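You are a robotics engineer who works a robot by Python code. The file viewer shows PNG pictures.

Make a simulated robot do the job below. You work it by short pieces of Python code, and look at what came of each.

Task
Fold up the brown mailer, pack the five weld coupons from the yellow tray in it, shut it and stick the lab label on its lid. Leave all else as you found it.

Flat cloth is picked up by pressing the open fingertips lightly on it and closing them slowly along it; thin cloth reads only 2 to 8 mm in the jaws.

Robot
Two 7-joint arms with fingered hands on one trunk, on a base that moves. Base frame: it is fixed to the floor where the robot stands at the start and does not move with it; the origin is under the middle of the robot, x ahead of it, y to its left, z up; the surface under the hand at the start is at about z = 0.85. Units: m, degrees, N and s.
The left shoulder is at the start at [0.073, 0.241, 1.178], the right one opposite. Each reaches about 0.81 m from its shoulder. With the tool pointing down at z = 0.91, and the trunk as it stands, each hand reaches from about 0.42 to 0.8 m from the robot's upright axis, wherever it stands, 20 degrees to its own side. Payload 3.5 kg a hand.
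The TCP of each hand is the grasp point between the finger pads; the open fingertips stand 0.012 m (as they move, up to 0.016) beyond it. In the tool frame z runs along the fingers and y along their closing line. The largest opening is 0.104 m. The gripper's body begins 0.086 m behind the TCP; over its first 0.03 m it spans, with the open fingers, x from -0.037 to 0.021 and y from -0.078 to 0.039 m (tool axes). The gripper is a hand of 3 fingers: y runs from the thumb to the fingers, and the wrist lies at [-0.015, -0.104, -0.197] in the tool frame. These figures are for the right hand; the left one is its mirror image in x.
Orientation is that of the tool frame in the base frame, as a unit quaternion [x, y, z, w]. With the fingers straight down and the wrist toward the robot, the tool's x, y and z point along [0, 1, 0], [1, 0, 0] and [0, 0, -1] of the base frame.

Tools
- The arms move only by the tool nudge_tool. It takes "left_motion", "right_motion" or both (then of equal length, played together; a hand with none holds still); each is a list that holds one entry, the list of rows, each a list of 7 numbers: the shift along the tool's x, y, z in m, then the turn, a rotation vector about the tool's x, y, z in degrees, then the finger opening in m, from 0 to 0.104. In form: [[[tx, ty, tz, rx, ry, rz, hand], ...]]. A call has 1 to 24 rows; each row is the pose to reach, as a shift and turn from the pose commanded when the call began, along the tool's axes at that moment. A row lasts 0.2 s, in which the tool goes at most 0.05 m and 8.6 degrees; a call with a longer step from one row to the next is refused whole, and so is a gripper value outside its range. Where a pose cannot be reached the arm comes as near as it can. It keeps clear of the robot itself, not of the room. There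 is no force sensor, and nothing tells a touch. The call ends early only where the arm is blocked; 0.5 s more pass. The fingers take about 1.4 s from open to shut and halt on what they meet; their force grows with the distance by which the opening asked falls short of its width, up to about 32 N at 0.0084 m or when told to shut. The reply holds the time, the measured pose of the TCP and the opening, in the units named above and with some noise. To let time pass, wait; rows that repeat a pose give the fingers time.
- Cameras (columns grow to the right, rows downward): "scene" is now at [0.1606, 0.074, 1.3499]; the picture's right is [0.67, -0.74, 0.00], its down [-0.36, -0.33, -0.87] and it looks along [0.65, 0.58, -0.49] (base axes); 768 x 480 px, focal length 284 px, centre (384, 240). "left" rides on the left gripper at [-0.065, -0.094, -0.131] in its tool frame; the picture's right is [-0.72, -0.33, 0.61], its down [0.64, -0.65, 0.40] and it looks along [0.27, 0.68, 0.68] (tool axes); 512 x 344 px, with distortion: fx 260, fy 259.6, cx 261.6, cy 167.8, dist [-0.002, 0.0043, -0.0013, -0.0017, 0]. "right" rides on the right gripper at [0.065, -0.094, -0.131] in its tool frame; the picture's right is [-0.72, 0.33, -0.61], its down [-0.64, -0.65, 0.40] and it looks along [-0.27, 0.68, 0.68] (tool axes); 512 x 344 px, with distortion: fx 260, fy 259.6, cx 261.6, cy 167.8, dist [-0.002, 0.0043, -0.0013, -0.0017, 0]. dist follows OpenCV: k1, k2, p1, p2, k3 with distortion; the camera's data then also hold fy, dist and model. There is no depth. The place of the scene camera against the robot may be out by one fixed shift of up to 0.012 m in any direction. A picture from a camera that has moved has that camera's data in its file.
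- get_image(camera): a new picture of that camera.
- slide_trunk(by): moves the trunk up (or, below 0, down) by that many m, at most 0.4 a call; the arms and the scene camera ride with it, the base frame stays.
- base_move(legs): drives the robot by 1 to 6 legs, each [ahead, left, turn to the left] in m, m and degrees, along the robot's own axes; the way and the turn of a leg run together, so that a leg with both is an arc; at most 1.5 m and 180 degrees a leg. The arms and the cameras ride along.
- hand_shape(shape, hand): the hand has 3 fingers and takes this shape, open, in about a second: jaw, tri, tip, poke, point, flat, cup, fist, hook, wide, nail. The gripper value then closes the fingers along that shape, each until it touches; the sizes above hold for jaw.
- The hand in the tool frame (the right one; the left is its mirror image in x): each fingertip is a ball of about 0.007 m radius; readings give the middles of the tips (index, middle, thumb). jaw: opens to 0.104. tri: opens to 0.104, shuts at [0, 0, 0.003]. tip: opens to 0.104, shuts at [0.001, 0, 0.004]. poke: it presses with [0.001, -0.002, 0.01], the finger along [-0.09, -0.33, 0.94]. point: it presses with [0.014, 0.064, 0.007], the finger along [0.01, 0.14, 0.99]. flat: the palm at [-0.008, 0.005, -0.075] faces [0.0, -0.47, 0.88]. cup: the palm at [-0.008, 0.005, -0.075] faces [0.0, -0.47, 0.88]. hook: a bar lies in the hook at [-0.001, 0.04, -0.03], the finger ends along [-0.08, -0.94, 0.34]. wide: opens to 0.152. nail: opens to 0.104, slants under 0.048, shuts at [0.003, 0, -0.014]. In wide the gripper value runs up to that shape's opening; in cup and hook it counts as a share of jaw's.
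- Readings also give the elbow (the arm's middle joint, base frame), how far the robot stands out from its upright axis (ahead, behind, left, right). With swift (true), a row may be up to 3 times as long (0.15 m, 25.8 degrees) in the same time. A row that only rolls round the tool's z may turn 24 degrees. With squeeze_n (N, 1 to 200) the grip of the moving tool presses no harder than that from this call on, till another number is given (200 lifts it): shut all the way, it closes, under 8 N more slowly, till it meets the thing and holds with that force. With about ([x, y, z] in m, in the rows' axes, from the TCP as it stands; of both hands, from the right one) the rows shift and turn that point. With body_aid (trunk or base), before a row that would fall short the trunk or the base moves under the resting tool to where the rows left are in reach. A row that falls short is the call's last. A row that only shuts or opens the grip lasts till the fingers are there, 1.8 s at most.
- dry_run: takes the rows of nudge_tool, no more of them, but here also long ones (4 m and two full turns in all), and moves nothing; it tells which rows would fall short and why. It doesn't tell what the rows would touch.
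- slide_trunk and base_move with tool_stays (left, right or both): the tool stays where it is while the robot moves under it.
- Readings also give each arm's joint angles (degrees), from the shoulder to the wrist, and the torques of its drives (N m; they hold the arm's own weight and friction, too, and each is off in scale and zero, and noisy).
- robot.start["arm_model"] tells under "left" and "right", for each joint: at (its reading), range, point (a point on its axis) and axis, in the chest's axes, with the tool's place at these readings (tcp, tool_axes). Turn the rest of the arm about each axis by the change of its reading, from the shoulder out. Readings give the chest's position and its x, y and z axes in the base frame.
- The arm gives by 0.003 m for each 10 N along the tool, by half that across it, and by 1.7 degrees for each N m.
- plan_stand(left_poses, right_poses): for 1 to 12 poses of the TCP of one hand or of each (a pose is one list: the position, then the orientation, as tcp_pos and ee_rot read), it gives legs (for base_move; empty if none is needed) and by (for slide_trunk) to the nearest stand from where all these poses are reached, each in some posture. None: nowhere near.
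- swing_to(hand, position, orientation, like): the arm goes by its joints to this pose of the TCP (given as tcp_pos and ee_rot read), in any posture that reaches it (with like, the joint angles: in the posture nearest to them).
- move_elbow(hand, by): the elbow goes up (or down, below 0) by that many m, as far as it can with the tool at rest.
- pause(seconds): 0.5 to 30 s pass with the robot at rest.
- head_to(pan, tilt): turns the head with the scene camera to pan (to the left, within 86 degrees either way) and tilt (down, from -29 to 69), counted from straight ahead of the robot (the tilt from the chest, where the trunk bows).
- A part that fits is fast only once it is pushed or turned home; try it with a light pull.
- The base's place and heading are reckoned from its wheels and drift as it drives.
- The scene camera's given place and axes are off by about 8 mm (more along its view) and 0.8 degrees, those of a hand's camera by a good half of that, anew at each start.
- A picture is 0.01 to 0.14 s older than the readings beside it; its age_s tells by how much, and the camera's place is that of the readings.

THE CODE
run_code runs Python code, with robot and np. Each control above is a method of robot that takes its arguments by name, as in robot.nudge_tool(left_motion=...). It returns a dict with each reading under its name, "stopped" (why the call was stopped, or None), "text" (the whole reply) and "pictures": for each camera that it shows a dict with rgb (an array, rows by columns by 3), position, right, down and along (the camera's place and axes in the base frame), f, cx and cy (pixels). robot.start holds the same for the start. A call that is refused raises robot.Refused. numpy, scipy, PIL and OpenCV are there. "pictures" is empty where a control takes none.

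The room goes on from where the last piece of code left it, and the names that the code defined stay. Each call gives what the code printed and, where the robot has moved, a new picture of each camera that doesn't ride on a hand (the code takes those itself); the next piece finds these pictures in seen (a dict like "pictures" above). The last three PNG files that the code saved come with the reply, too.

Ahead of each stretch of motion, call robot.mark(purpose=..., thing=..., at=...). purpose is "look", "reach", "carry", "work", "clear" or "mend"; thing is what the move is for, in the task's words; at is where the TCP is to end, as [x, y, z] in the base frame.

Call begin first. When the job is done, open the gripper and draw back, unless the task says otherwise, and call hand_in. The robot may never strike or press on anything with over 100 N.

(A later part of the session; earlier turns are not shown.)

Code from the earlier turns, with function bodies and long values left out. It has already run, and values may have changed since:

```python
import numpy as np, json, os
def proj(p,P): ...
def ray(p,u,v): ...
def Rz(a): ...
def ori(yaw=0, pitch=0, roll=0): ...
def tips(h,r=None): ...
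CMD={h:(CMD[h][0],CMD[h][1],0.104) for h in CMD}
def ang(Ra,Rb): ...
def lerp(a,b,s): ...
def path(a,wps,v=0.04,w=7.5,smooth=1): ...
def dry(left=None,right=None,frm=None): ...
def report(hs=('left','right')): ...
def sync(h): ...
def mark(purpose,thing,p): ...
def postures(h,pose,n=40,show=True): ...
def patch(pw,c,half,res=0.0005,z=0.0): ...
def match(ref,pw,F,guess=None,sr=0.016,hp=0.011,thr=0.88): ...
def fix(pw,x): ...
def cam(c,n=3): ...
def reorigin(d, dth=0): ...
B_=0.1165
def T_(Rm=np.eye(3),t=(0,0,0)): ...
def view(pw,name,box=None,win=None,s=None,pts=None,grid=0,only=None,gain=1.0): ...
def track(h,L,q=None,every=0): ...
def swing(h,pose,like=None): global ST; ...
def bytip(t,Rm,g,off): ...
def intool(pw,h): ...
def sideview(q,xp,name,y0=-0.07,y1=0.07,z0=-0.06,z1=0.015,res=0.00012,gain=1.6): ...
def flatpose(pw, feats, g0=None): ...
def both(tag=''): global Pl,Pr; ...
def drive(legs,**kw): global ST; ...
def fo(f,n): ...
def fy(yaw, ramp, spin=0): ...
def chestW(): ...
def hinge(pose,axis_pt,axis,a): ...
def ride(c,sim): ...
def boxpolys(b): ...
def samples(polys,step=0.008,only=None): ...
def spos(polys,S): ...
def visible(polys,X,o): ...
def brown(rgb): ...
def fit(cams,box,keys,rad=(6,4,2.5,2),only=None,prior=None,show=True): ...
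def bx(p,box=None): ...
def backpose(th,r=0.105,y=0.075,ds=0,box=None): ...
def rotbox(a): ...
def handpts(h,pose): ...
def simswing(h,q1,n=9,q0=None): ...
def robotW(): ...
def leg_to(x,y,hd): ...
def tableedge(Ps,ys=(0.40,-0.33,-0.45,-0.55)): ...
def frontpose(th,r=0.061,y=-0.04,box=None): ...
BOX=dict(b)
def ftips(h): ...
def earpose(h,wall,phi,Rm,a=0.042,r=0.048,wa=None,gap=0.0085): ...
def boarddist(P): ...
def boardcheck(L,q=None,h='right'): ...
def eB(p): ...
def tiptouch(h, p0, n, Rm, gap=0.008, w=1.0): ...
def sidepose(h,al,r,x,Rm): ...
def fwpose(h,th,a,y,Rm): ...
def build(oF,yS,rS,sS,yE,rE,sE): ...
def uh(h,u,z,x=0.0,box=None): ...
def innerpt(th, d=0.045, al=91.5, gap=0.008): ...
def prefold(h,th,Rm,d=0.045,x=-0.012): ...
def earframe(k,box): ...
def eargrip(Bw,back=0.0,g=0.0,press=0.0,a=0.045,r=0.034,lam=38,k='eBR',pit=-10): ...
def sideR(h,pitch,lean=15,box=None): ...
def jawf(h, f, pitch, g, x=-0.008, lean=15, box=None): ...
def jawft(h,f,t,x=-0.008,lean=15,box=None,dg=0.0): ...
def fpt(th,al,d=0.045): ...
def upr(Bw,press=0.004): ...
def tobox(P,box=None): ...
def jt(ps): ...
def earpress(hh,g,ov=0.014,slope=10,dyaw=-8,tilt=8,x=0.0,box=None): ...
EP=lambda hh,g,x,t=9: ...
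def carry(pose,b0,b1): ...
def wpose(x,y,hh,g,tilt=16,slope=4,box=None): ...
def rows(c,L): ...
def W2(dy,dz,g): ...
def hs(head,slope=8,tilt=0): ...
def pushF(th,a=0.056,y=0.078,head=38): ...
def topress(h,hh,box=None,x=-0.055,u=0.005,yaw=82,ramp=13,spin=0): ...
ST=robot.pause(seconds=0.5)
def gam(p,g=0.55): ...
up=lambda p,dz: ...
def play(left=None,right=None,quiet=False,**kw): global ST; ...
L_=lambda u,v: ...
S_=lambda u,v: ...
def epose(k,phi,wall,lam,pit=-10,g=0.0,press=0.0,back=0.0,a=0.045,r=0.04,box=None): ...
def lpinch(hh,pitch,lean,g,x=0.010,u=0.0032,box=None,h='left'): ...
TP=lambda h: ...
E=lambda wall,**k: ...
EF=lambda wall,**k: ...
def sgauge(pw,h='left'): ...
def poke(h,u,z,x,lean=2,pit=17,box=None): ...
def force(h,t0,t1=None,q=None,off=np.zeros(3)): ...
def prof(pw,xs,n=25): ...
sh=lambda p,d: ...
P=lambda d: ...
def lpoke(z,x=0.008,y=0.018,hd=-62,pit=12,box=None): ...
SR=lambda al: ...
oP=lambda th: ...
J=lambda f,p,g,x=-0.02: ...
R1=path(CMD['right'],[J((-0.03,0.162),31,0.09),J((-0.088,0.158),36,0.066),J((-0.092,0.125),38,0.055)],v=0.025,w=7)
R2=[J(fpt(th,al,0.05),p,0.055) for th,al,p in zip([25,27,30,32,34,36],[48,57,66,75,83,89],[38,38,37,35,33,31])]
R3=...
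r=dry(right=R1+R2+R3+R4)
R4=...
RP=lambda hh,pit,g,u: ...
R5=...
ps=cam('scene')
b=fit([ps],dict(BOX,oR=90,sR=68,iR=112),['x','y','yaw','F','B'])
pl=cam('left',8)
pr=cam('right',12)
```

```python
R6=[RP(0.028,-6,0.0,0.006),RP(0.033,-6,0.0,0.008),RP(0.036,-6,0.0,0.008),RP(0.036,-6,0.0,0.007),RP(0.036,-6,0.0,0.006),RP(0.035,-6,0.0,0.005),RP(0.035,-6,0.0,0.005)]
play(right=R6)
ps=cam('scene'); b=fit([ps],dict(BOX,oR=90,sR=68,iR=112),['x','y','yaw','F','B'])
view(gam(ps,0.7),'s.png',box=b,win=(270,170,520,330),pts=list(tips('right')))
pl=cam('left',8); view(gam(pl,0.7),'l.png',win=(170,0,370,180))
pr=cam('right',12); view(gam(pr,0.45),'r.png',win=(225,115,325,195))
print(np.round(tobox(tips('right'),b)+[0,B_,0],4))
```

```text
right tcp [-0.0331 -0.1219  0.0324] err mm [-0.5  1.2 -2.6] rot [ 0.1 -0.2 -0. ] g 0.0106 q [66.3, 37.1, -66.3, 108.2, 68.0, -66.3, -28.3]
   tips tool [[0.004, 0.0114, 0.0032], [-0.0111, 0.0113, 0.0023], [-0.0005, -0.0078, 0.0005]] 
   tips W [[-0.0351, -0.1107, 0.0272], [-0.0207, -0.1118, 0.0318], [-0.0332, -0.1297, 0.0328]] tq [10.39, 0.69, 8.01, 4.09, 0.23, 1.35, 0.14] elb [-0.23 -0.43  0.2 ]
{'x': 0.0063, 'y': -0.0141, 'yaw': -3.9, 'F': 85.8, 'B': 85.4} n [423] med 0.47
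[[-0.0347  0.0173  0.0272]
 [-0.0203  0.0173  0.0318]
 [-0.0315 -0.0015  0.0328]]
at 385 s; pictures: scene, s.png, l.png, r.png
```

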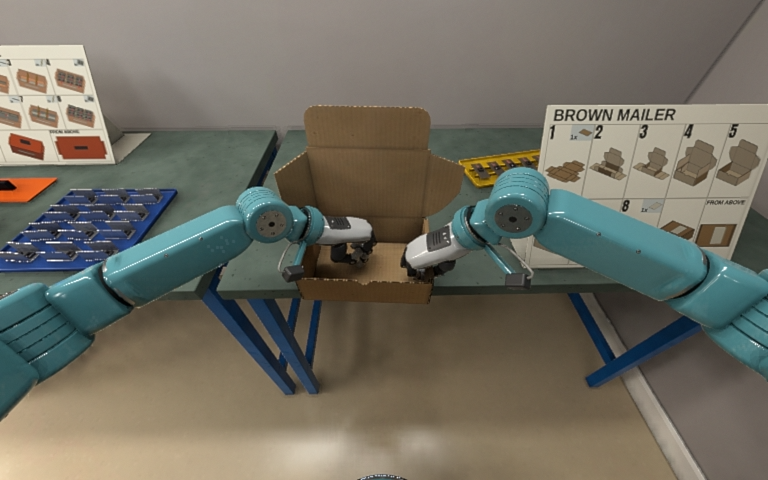

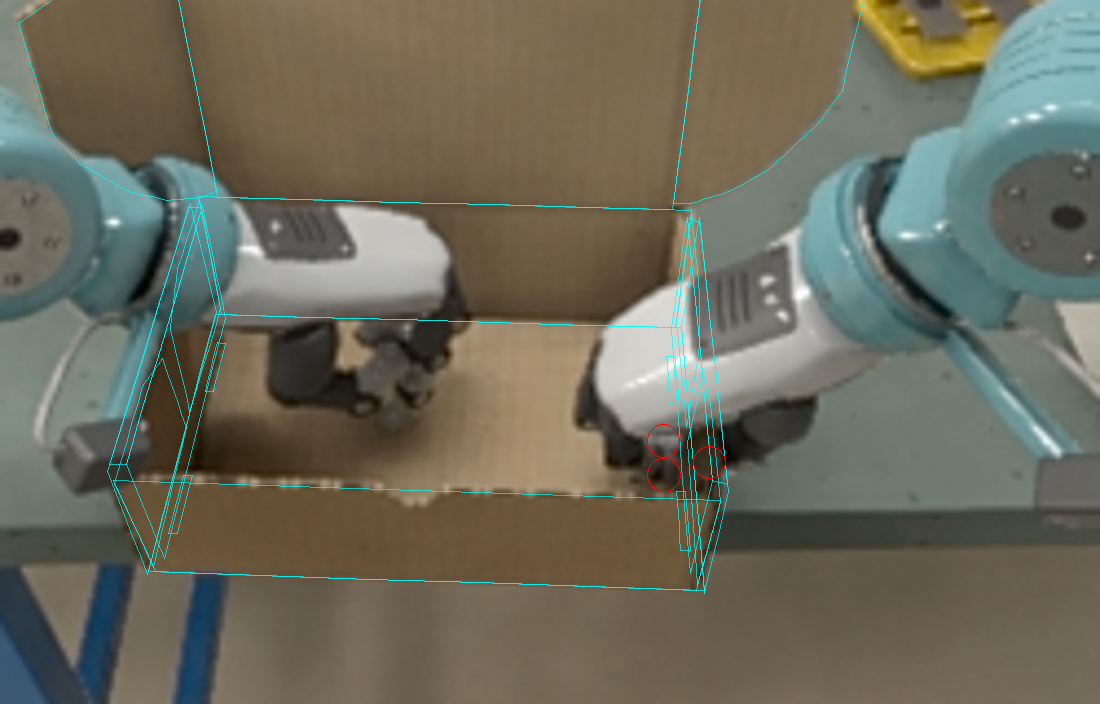

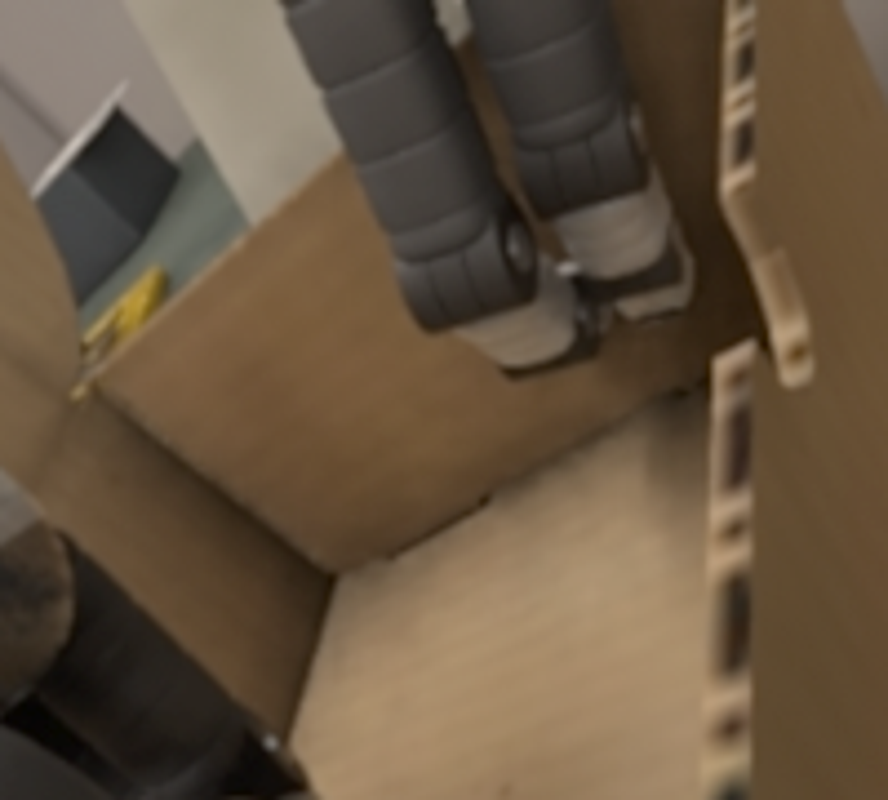

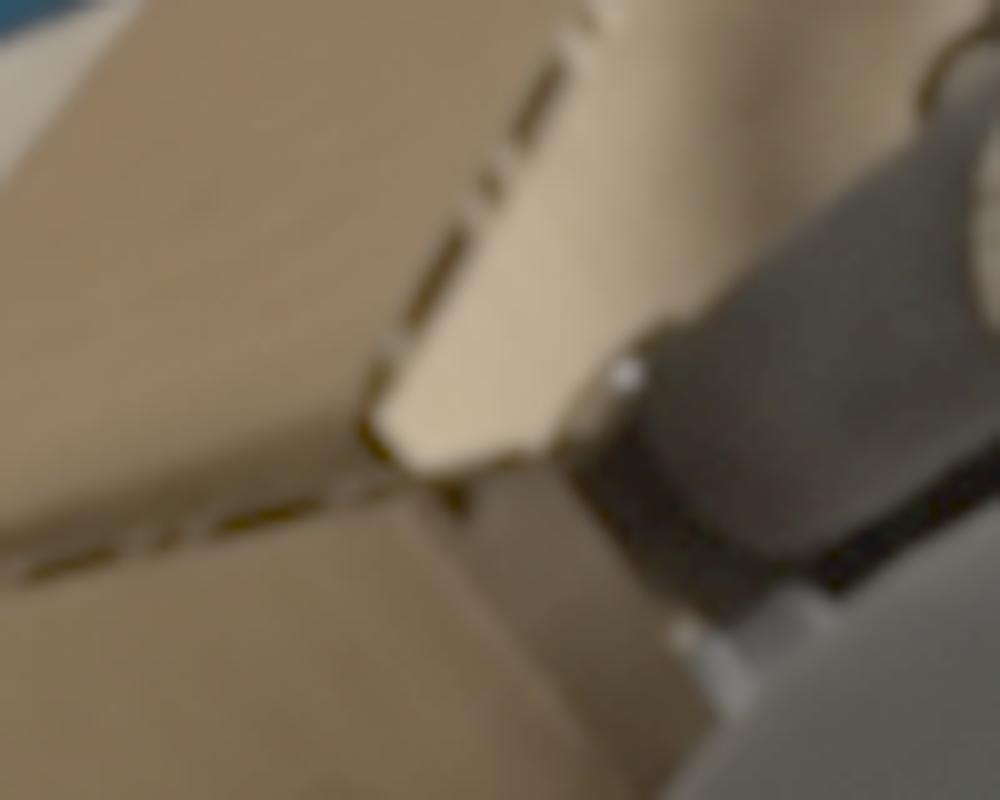

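```python
BOX.update({k:b[k] for k in('x','y','yaw','F','B')}); BOX.update(oR=90,sR=55,iR=125)
PK=np.array([0.002,0.0,0.003])
tt=tips('right'); wc=(tt[2]+(tt[0]+tt[1])/2)/2; uc=tobox(wc)[1]+B_; print('wall centre u',uc)
pp=poke('right',uc+0.0025,0.098,0.004)
c=CMD['left']
L1=[sh(c,[-0.002,0.003,0.008]),sh(c,[-0.002,0.003,0.02])]
L1+=path(L1[-1],[(bx([0.005,0.005,0.075]),lerp(c,pp,0.45)[1],0.104),poke('right',0.06,0.108,0.006),pp],v=0.03,w=7)
rn=RP(0.031,-6,0.0,0.006)
track('left',L1); r=dry(left=L1,right=[rn])
if 'every row' in r['text']:
    mark('reach','brown mailer: right wall top',pp[0])
    play(left=L1,right=[rn])
    ps=cam('scene'); b=fit([ps],BOX,['x','y','yaw','F','B'])
    view(gam(ps,0.7),'s.png',box=b,win=(280,130,520,320),pts=list(tips('right'))+list(tips('left')))
    pl=cam('left',10); view(gam(pl,0.6),'l.png',win=(150,80,400,340))
    pr=cam('right',10); view(gam(pr,0.6),'r.png',win=(180,60,460,340),pts=list(tips('left')))
    print([np.round(tobox(t,b)+[0,B_,0],4) for t in list(tips('right'))+list(tips('left'))])
```

```text
wall centre u 0.007876191895731646
left end [ 74  13 -63  76  95 -60 -45] worst 0.0002 margin 36.4 elb [-0.15  0.25  0.21] wr [0.03 0.04 0.26]
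every row is in reach
left fingertips at the last pose, as now bent (base frame): [[0.203, 0.475, 0.951], [0.212, 0.485, 0.995], [0.199, 0.478, 0.989]]
right fingertips at the last pose, as now bent (base frame): [[0.172, 0.46, 0.876], [0.185, 0.464, 0.881], [0.181, 0.443, 0.881]]
left tcp [ 0.0061 -0.1194  0.1004] err mm [ 1.1  0.2 -0.5] rot [ 0.2 -0.1  0. ] g 0.0002 q [73.3, 13.0, -62.3, 76.1, 93.9, -60.3, -44.8]
   tips tool [[-0.002, 0.0007, 0.0034], [0.0095, -0.0033, -0.0463], [-0.0066, -0.0029, -0.0406]] 
   tips W [[0.0041, -0.1209, 0.0973], [0.0151, -0.1034, 0.1441], [-0.0009, -0.1044, 0.1382]] tq [13.63, -0.42, 4.87, 2.73, 0.29, 0.58, 0.09] elb [-0.15  0.25  0.21]
right tcp [-0.0316 -0.12    0.0328] err mm [0.5 2.3 1.8] rot [ 0.3 -0.3 -0.1] g 0.0109 q [66.3, 36.8, -66.3, 108.0, 67.8, -66.1, -28.3]
   tips tool [[0.0093, 0.0102, 0.0035], [-0.0114, 0.0109, 0.0006], [0.0007, -0.0083, 0.0012]] 
   tips W [[-0.0388, -0.1097, 0.0262], [-0.0194, -0.1101, 0.034], [-0.0328, -0.1283, 0.0323]] tq [7.41, 1.04, 4.36, 2.52, 0.27, 0.44, 0.0] elb [-0.23 -0.44  0.2 ]
{'x': 0.0038, 'y': -0.0114, 'yaw': -2.7, 'F': 87.2, 'B': 86.3} n [382] med 0.48
[array([-0.0379,  0.0163,  0.0262]), array([-0.0185,  0.0168,  0.034 ]), array([-0.031 , -0.0021,  0.0323]), array([0.0055, 0.0071, 0.0973]), array([0.0156, 0.0251, 0.1441]), array([-0.0003,  0.0234,  0.1382])]
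at 387 s; pictures: scene, s.png, l.png, r.png
```

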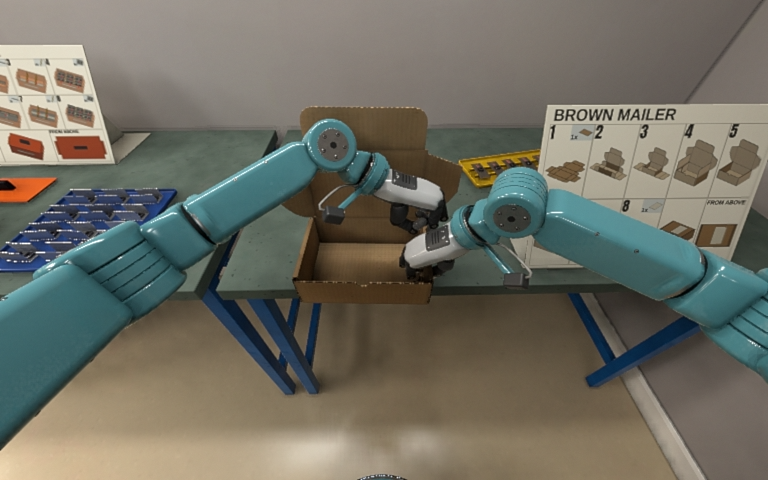

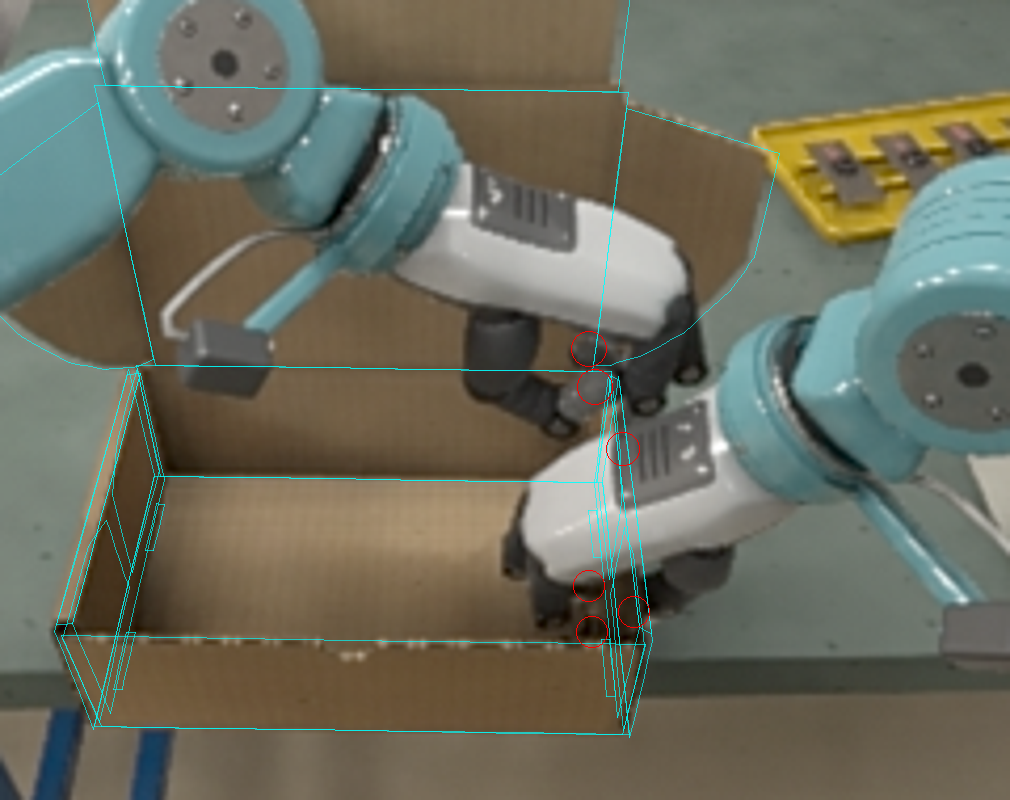

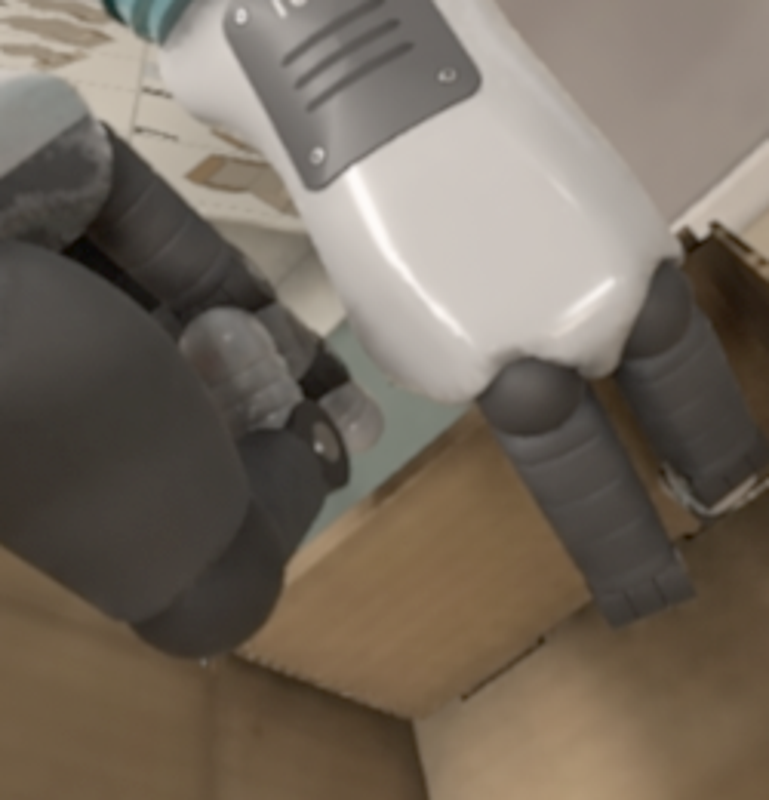

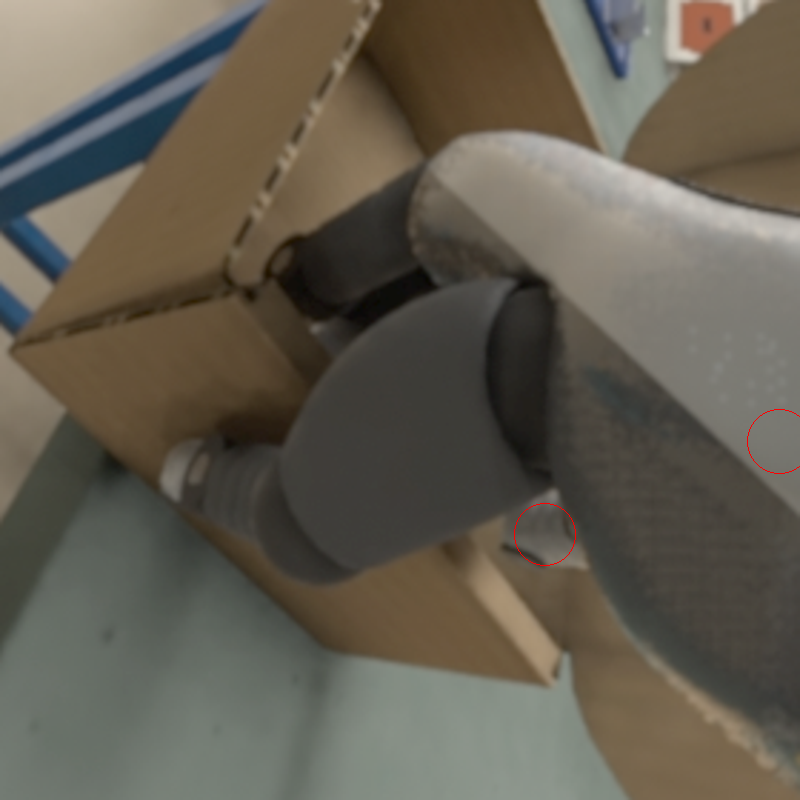

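```python
view(gam(pl,0.6),'l.png',win=(235,190,315,260),grid=5,pts=[tips('left')[0]])
view(gam(pr,0.6),'r.png',win=(325,220,405,305),grid=5,pts=[tips('left')[0]])
print(proj(pl,tips('left')[0]),proj(pr,tips('left')[0]))
```

```text
[266.51912677 222.24023273] [370.78776789 247.09530857]
at 387 s; pictures: l.png, r.png
```

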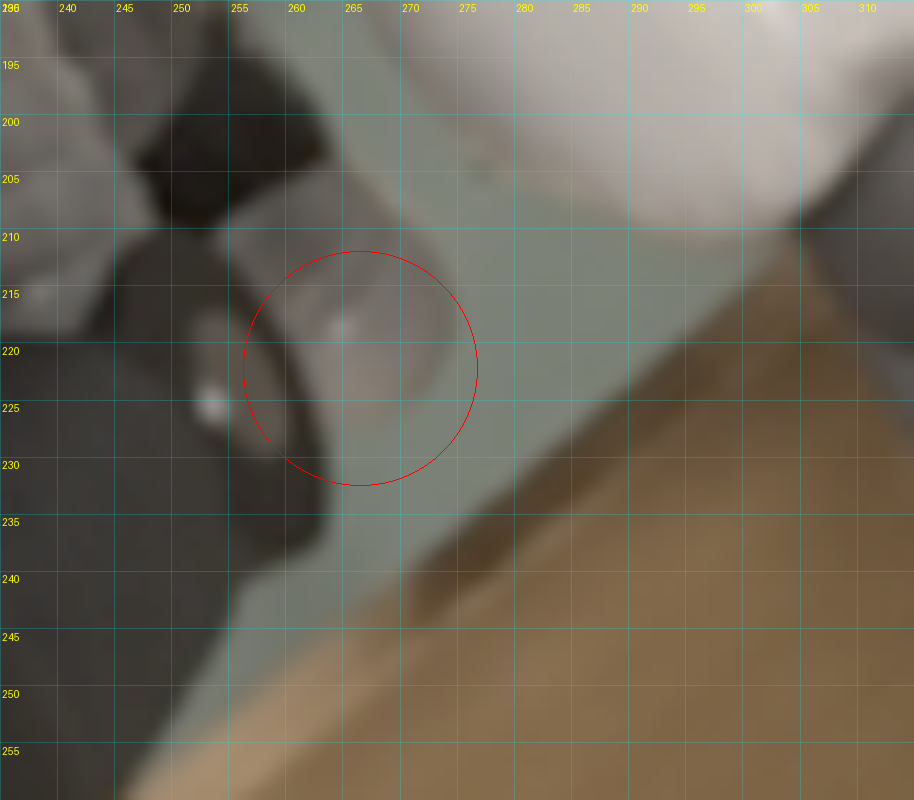

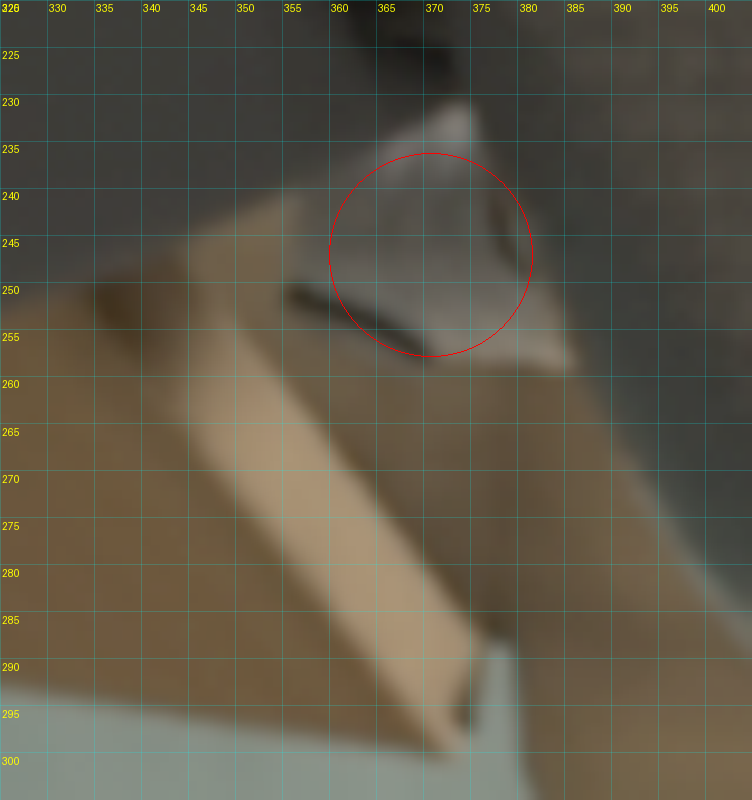

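```python
def linepos(obs,box):
    A=[];B=[]
    for pw,u,v in obs:
        o,d=ray(pw,u,v); ax=Rz(box['yaw'])@np.array([1.,0,0]); n=np.cross(ax,d); n/=np.linalg.norm(n)
        nb=n@Rz(box['yaw']); ob=tobox(o,box); A.append(nb[1:]); B.append(nb[1:]@ob[1:])
    return np.linalg.solve(A,B)
ball=linepos([(pl,264.5,217.5),(pr,367,246)],b)
ap=linepos([(pl,280,238.5),(pr,360,267.5)],b); ou=linepos([(pl,280,232.7),(pr,355,276.5)],b)
print(np.round(ball+[B_,0],4),np.round(ap+[B_,0],4),np.round(ou+[B_,0],4),'apex-ball',np.round(ap-ball,4),'apex-outer',np.round(ap-ou,4))
```

```text
[0.0032 0.0984] [0.0082 0.0797] [0.0013 0.0776] apex-ball [ 0.005  -0.0187] apex-outer [0.0069 0.002 ]
at 387 s; pictures: none, as the robot has not moved
```

```python
BOX.update({k:b[k] for k in('x','y','yaw','F','B')})
T0L=list(ST['left_joint torques'])
c=CMD['left']; b0=sh(c,[0.001,0.003,-0.0135])
P=lambda d: sh(b0,[0,0.19*d,-d])
rc=CMD['right']; RD=lambda d: sh(rc,[0,0.0008,-d])
mark('work','brown mailer: right wall top',P(0.003)[0])
play(left=[sh(b0,[0,0,0.005]),P(0.0),P(0.006),P(0.012),P(0.018),P(0.023),P(0.027),P(0.027)],right=[RD(0),RD(0),RD(0.001),RD(0.003),RD(0.005),RD(0.007),RD(0.008),RD(0.008)])
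print(force('left',T0L))
pl=cam('left',12); view(gam(pl,0.6),'l.png',win=(190,150,400,340))
pr=cam('right',16); view(gam(pr,0.45),'r.png',win=(225,115,325,195))
view(gam(pr,0.6),'r2.png',win=(315,210,405,305),grid=5)
```

```text
left tcp [ 0.0049 -0.1137  0.0836] err mm [-1.1 -2.3 23.2] rot [-1.6 -0.9  0.1] g 0.0002 q [70.7, 14.2, -62.6, 75.7, 95.5, -57.7, -49.2]
   tips tool [[-0.0029, 0.0036, 0.0037], [0.0095, -0.0033, -0.0463], [-0.0066, -0.0029, -0.0406]] 
   tips W [[0.0019, -0.1181, 0.0811], [0.0133, -0.0964, 0.1269], [-0.0026, -0.0975, 0.1208]] tq [-3.22, 5.14, -8.31, -5.48, -3.94, -3.37, -0.45] elb [-0.16  0.26  0.2 ]
right tcp [-0.0332 -0.1208  0.031 ] err mm [-1.1  0.7  8. ] rot [ 0.4 -0.7  0.1] g 0.0115 q [65.9, 36.7, -66.4, 107.6, 67.4, -65.5, -28.7]
   tips tool [[0.0058, 0.0096, 0.0039], [-0.0101, 0.0102, 0.0009], [-0.001, -0.0079, 0.0011]] 
   tips W [[-0.037, -0.1113, 0.0249], [-0.0223, -0.1114, 0.0317], [-0.0327, -0.1288, 0.0309]] tq [4.92, 0.66, -0.02, 0.7, 0.12, -0.18, 0.1] elb [-0.23 -0.43  0.2 ]
(array([  2.6,  -1.2, -38. ]), array([ 0.5,  0.2, -0.7,  0.4, -0.2,  0.4,  0. ]))
at 389 s; pictures: scene, l.png, r.png, r2.png
```

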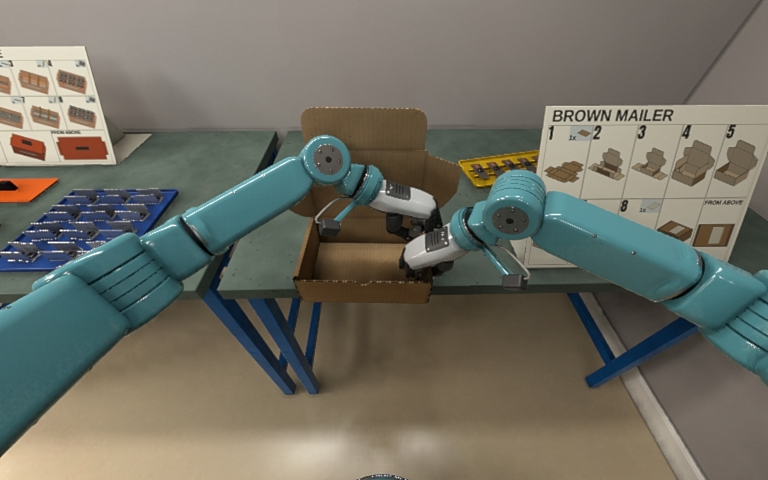

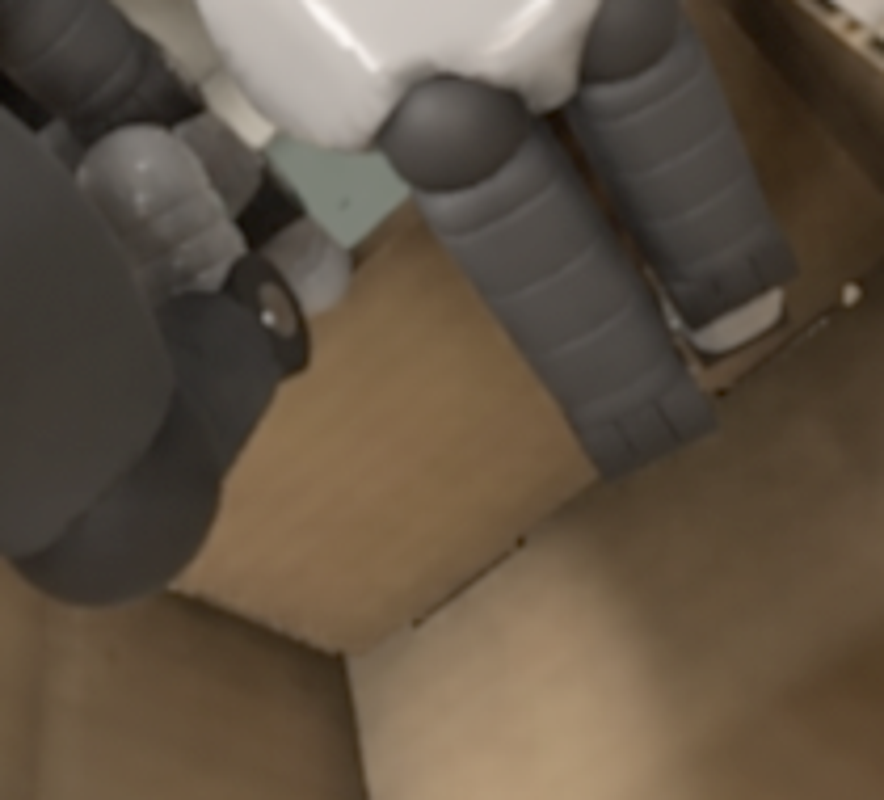

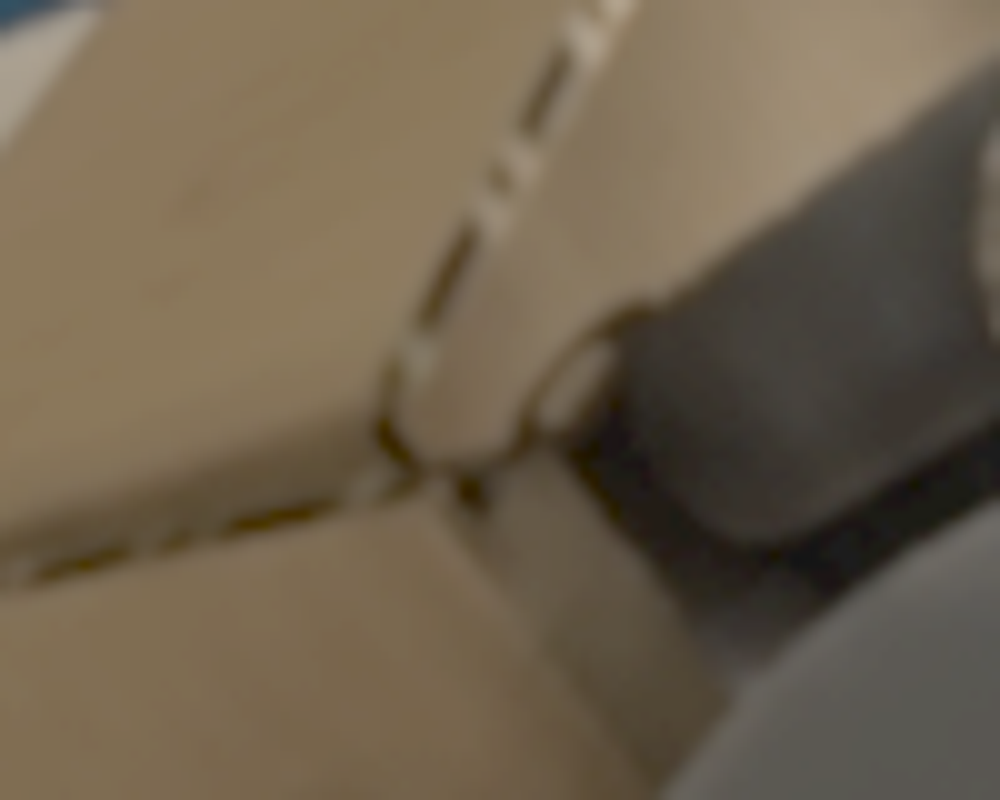

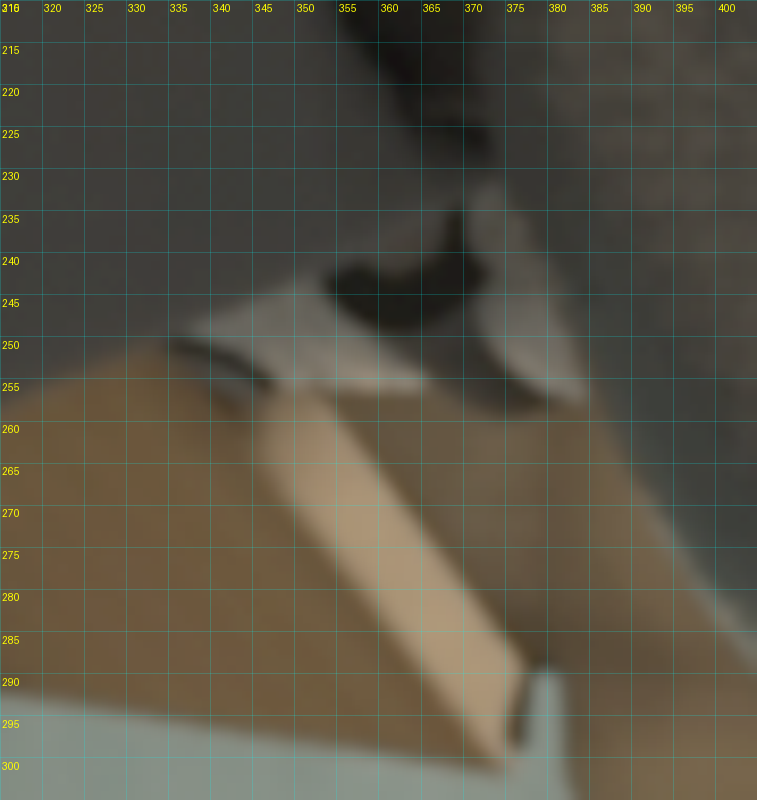

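```python
play(right=[RD(0.008)]*5,squeeze_n=9); report(['left'])
print(force('left',T0L))
pl=cam('left',12); view(gam(pl,0.6),'l.png',win=(190,150,400,340))
pr=cam('right',16); view(gam(pr,0.45),'r.png',win=(225,115,325,195))
view(gam(pr,0.6),'r2.png',win=(315,210,405,305),grid=5)
```

```text
right tcp [-0.0326 -0.1195  0.0283] err mm [-0.4  2.   5.3] rot [ 0.4 -0.5  0. ] g 0.0131 q [65.7, 36.5, -66.6, 107.5, 67.1, -65.4, -28.7]
   tips tool [[0.0055, 0.0111, 0.003], [-0.0115, 0.0114, 0.0023], [0.0003, -0.0091, 0.0017]] 
   tips W [[-0.0362, -0.1085, 0.023], [-0.0199, -0.1092, 0.0279], [-0.0333, -0.1287, 0.0274]] tq [6.18, 0.96, 2.23, 1.35, 0.18, -0.36, 0.13] elb [-0.23 -0.43  0.2 ]
left tcp [ 0.0057 -0.1163  0.0839] err mm [-0.3 -4.9 23.5] rot [-1.8 -0.7  0.1] g 0.0002 q [70.7, 14.1, -62.5, 75.6, 95.6, -57.7, -49.1]
   tips tool [[-0.0017, 0.003, 0.0041], [0.0095, -0.0033, -0.0463], [-0.0066, -0.0029, -0.0406]] 
   tips W [[0.0039, -0.1203, 0.0809], [0.0143, -0.0988, 0.1271], [-0.0017, -0.1, 0.121]] tq [-2.72, 5.84, -8.55, -4.68, -3.88, -3.94, -0.42] elb [-0.16  0.25  0.2 ]
(array([ -0.4,   2.5, -35.9]), array([ 0.2,  0.1, -0.3,  0.1,  0.1,  0.3,  0.1]))
at 390 s; pictures: scene, l.png, r.png, r2.png
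```

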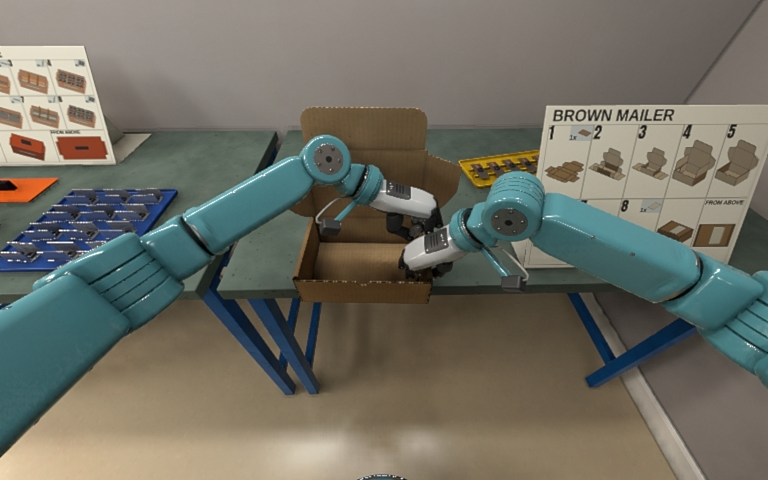

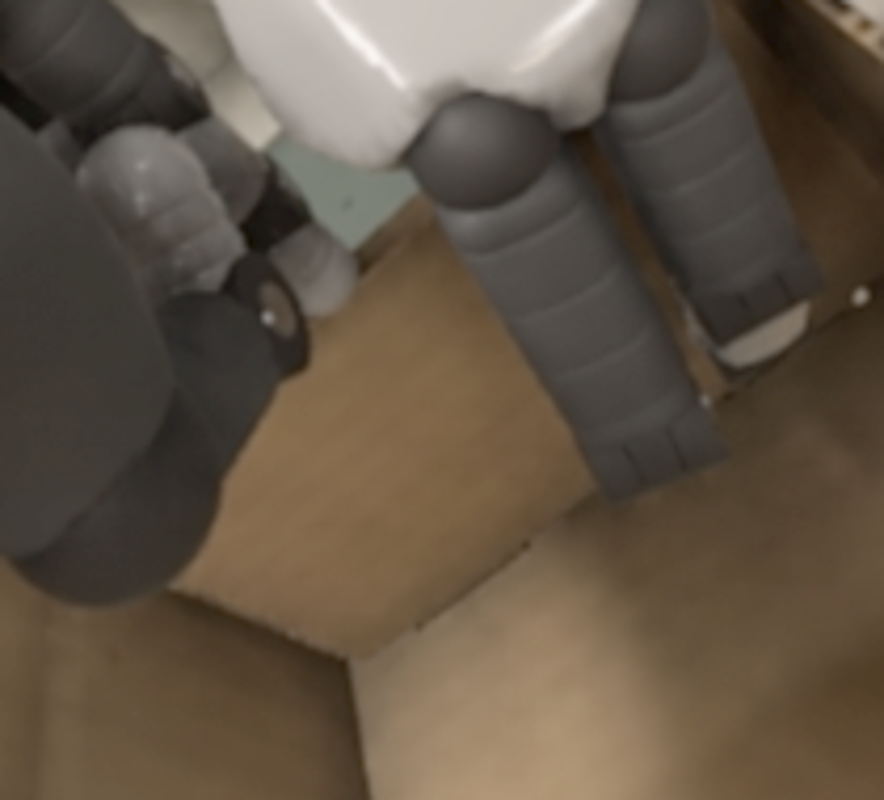

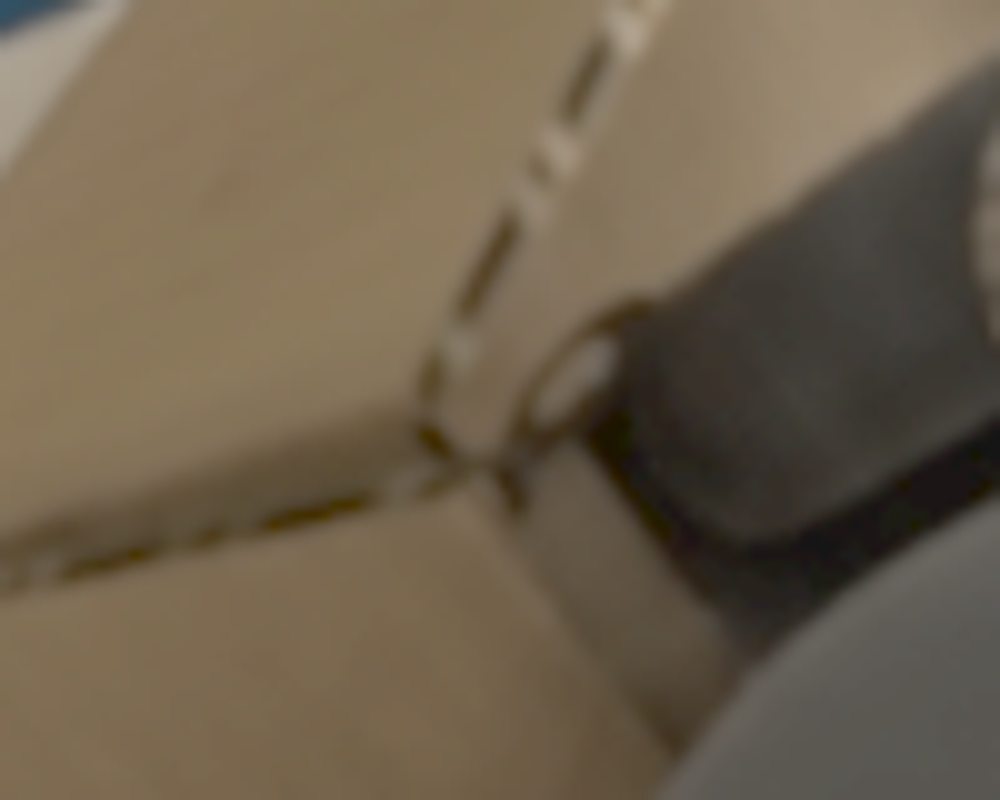

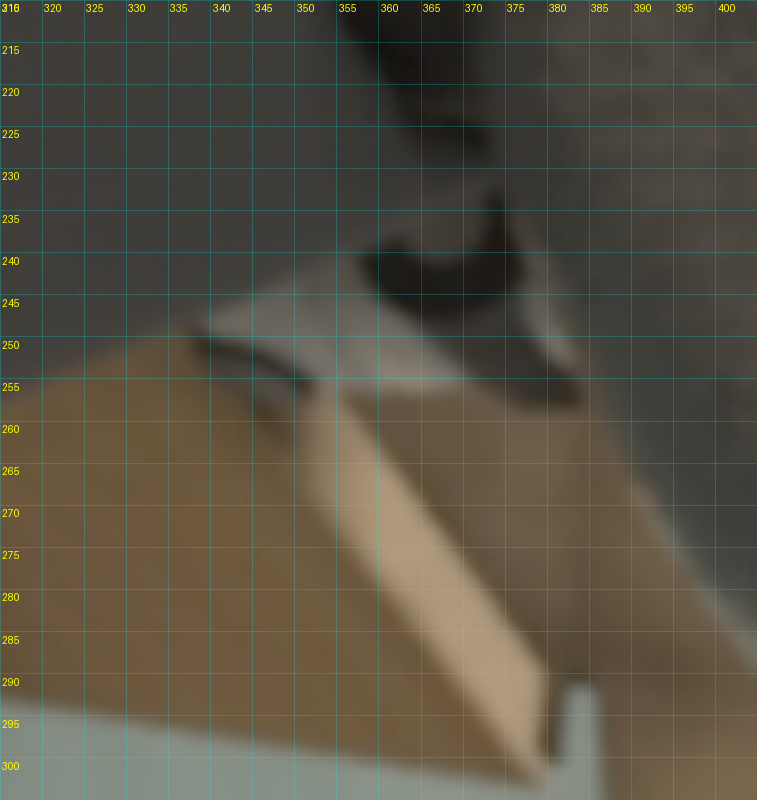

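```python
ro=(rc[0]+[0,0.002,-0.002],rc[1],0.026)
play(right=[ro]*3,squeeze_n=200); report(['left'])
print(force('left',T0L))
pl=cam('left',16); view(gam(pl,0.6),'l.png',win=(250,230,400,330))
pr=cam('right',16); view(gam(pr,0.45),'r.png',win=(225,115,325,195))
view(gam(pr,0.6),'r2.png',win=(315,210,405,305),grid=5)
```

```text
right tcp [-0.0311 -0.1208  0.0289] err mm [ 1.1 -0.5 -0.1] rot [-0.1 -0.3 -0. ] g 0.0257 q [66.0, 36.3, -66.6, 107.1, 67.5, -65.9, -28.7]
   tips tool [[0.0065, 0.0201, 0.0027], [-0.0116, 0.0199, 0.0042], [0.0002, -0.0205, 0.0032]] 
   tips W [[-0.0348, -0.1008, 0.0226], [-0.017, -0.1024, 0.0257], [-0.0324, -0.1415, 0.0279]] tq [8.97, 1.07, 5.65, 3.14, 0.13, 0.58, 0.16] elb [-0.23 -0.43  0.2 ]
left tcp [ 0.0055 -0.1149  0.0829] err mm [-0.5 -3.5 22.5] rot [-1.6 -0.7  0. ] g 0.0002 q [70.8, 14.1, -62.6, 75.6, 95.5, -57.8, -49.0]
   tips tool [[-0.0025, -0.0007, 0.003], [0.0095, -0.0033, -0.0463], [-0.0066, -0.0029, -0.0406]] 
   tips W [[0.0031, -0.115, 0.0797], [0.0141, -0.0976, 0.1262], [-0.0018, -0.0988, 0.1201]] tq [-1.84, 6.17, -8.25, -5.41, -3.95, -3.8, -0.43] elb [-0.16  0.25  0.2 ]
(array([  1.6,   2.3, -35.7]), array([-0.1,  0.3, -0.1,  0.4, -0.1,  0.5,  0.1]))
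at 392 s; pictures: scene, l.png, r.png, r2.png
```

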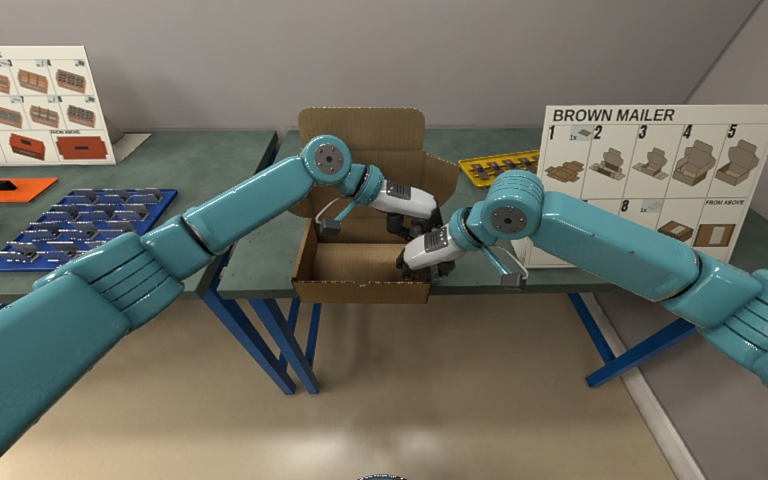

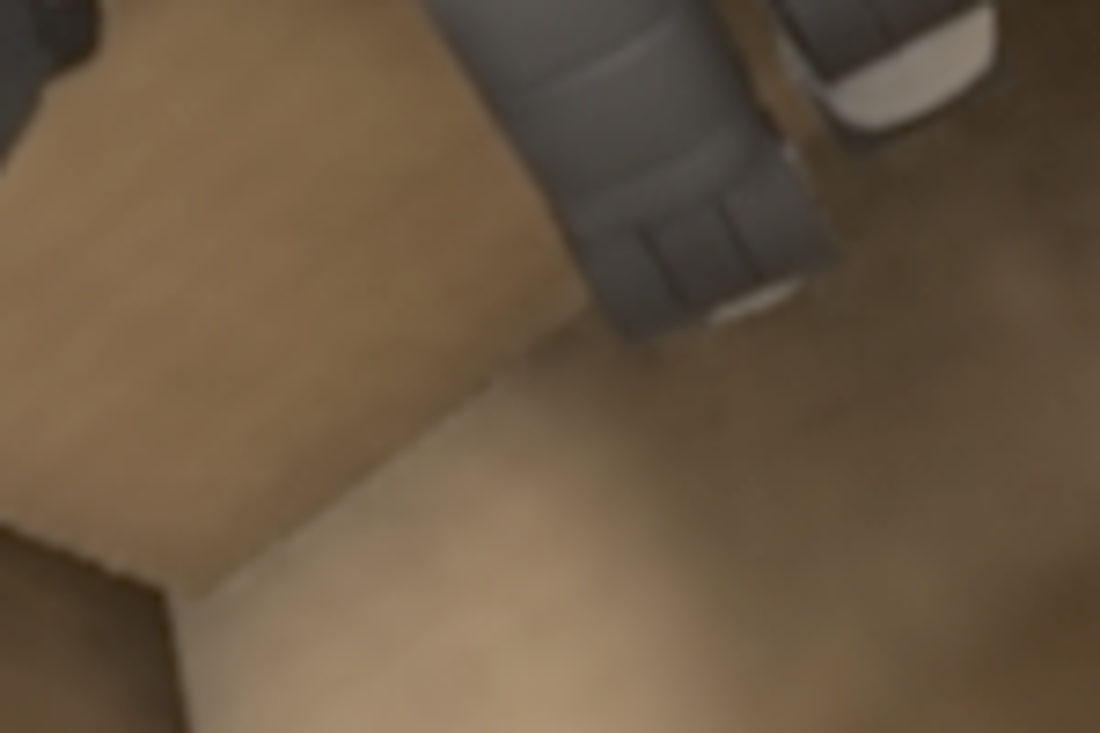

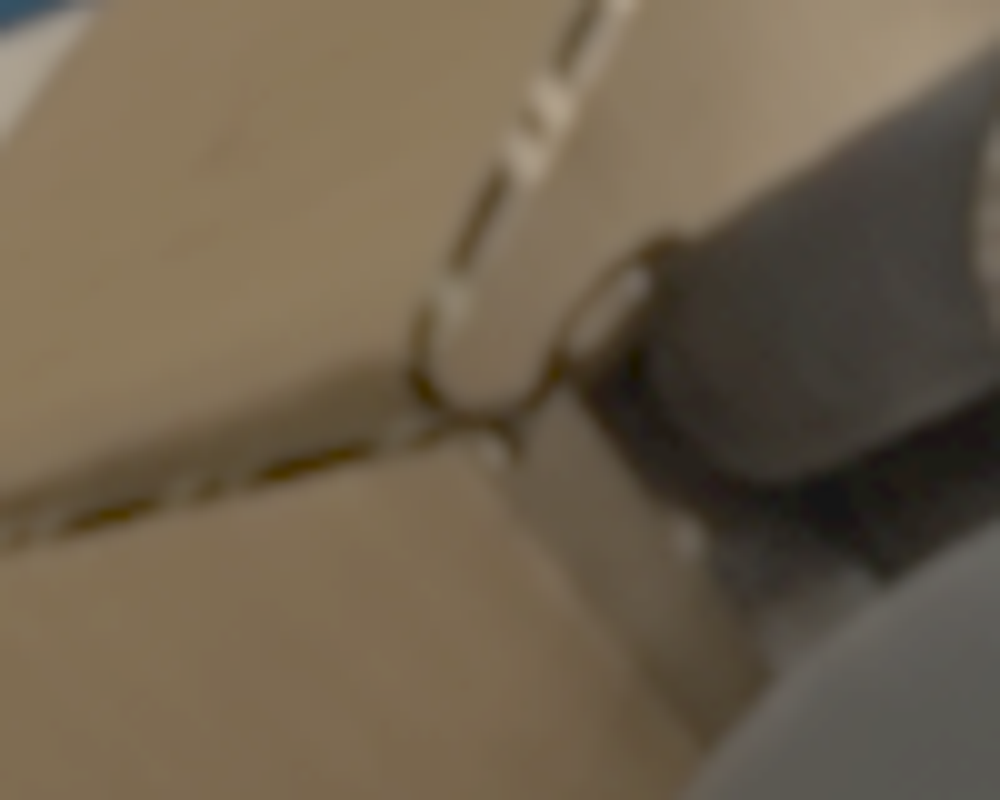

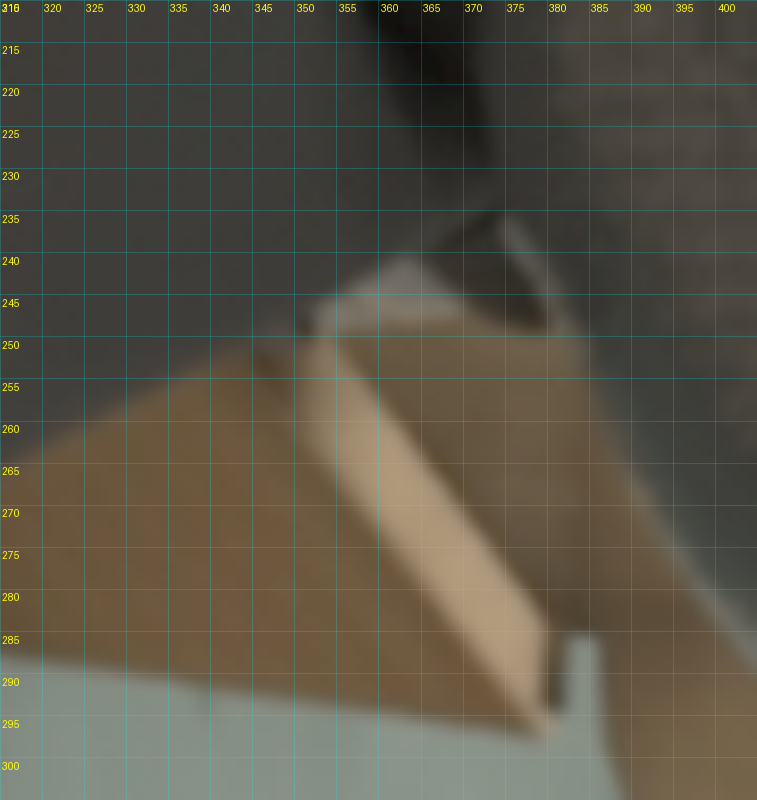

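```python
c=CMD['left']
park=(np.array([-0.10,0.20,0.17]),ori(-45,10),0.104)
L1=[P(0.018),P(0.008),sh(b0,[0,0,0.004]),sh(b0,[0,0.002,0.02])]
L2=path(L1[-1],[(np.array([-0.02,-0.06,0.125]),lerp(c,park,0.15)[1],0.104),park],v=0.045)
track('left',L1+L2); r=dry(left=L1+L2)
mark('clear','brown mailer: right wall top',park[0])
play(left=L1,quiet=True)
pl=cam('left',12); view(gam(pl,0.6),'a.png',win=(190,150,400,340))
play(left=L2)
pr=cam('right',16); view(gam(pr,0.6),'r2.png',win=(315,210,405,305),grid=5)
ps=cam('scene',6); b=fit([ps],dict(BOX,sR=85,iR=95),['x','y','yaw','F','B','lid'])
view(gam(ps,0.7),'s.png',win=(270,170,500,320))
```

```text
left end [ 65  86 -51 138  85 -49  11] worst 0.0002 margin 5.8 elb [-0.38  0.51  0.32] wr [-0.19  0.31  0.35]
every row is in reach
left fingertips at the last pose, as now bent (base frame): [[-0.008, 0.722, 1.017], [-0.013, 0.736, 1.066], [-0.018, 0.722, 1.06]]
left tcp [-0.1006  0.2018  0.1709] err mm [-0.6  1.8  0.9] rot [-0.2 -0.1 -0.4] g 0.0002 q [63.5, 87.0, -49.9, 138.4, 85.4, -47.9, 10.0]
   tips tool [[-0.0038, 0.0001, 0.0029], [0.0095, -0.0033, -0.0463], [-0.0066, -0.0029, -0.0406]] 
   tips W [[-0.1028, 0.1987, 0.1681], [-0.1018, 0.2167, 0.2159], [-0.1123, 0.2044, 0.2104]] tq [5.93, 4.82, 4.91, -0.67, -0.05, 0.56, -0.01] elb [-0.38  0.51  0.32]
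{'x': 0.0027, 'y': -0.0042, 'yaw': -2.6, 'F': 86.1, 'B': 83.0, 'lid': 6.0} n [530] med 0.46
at 396 s; pictures: scene, a.png, r2.png, s.png
```

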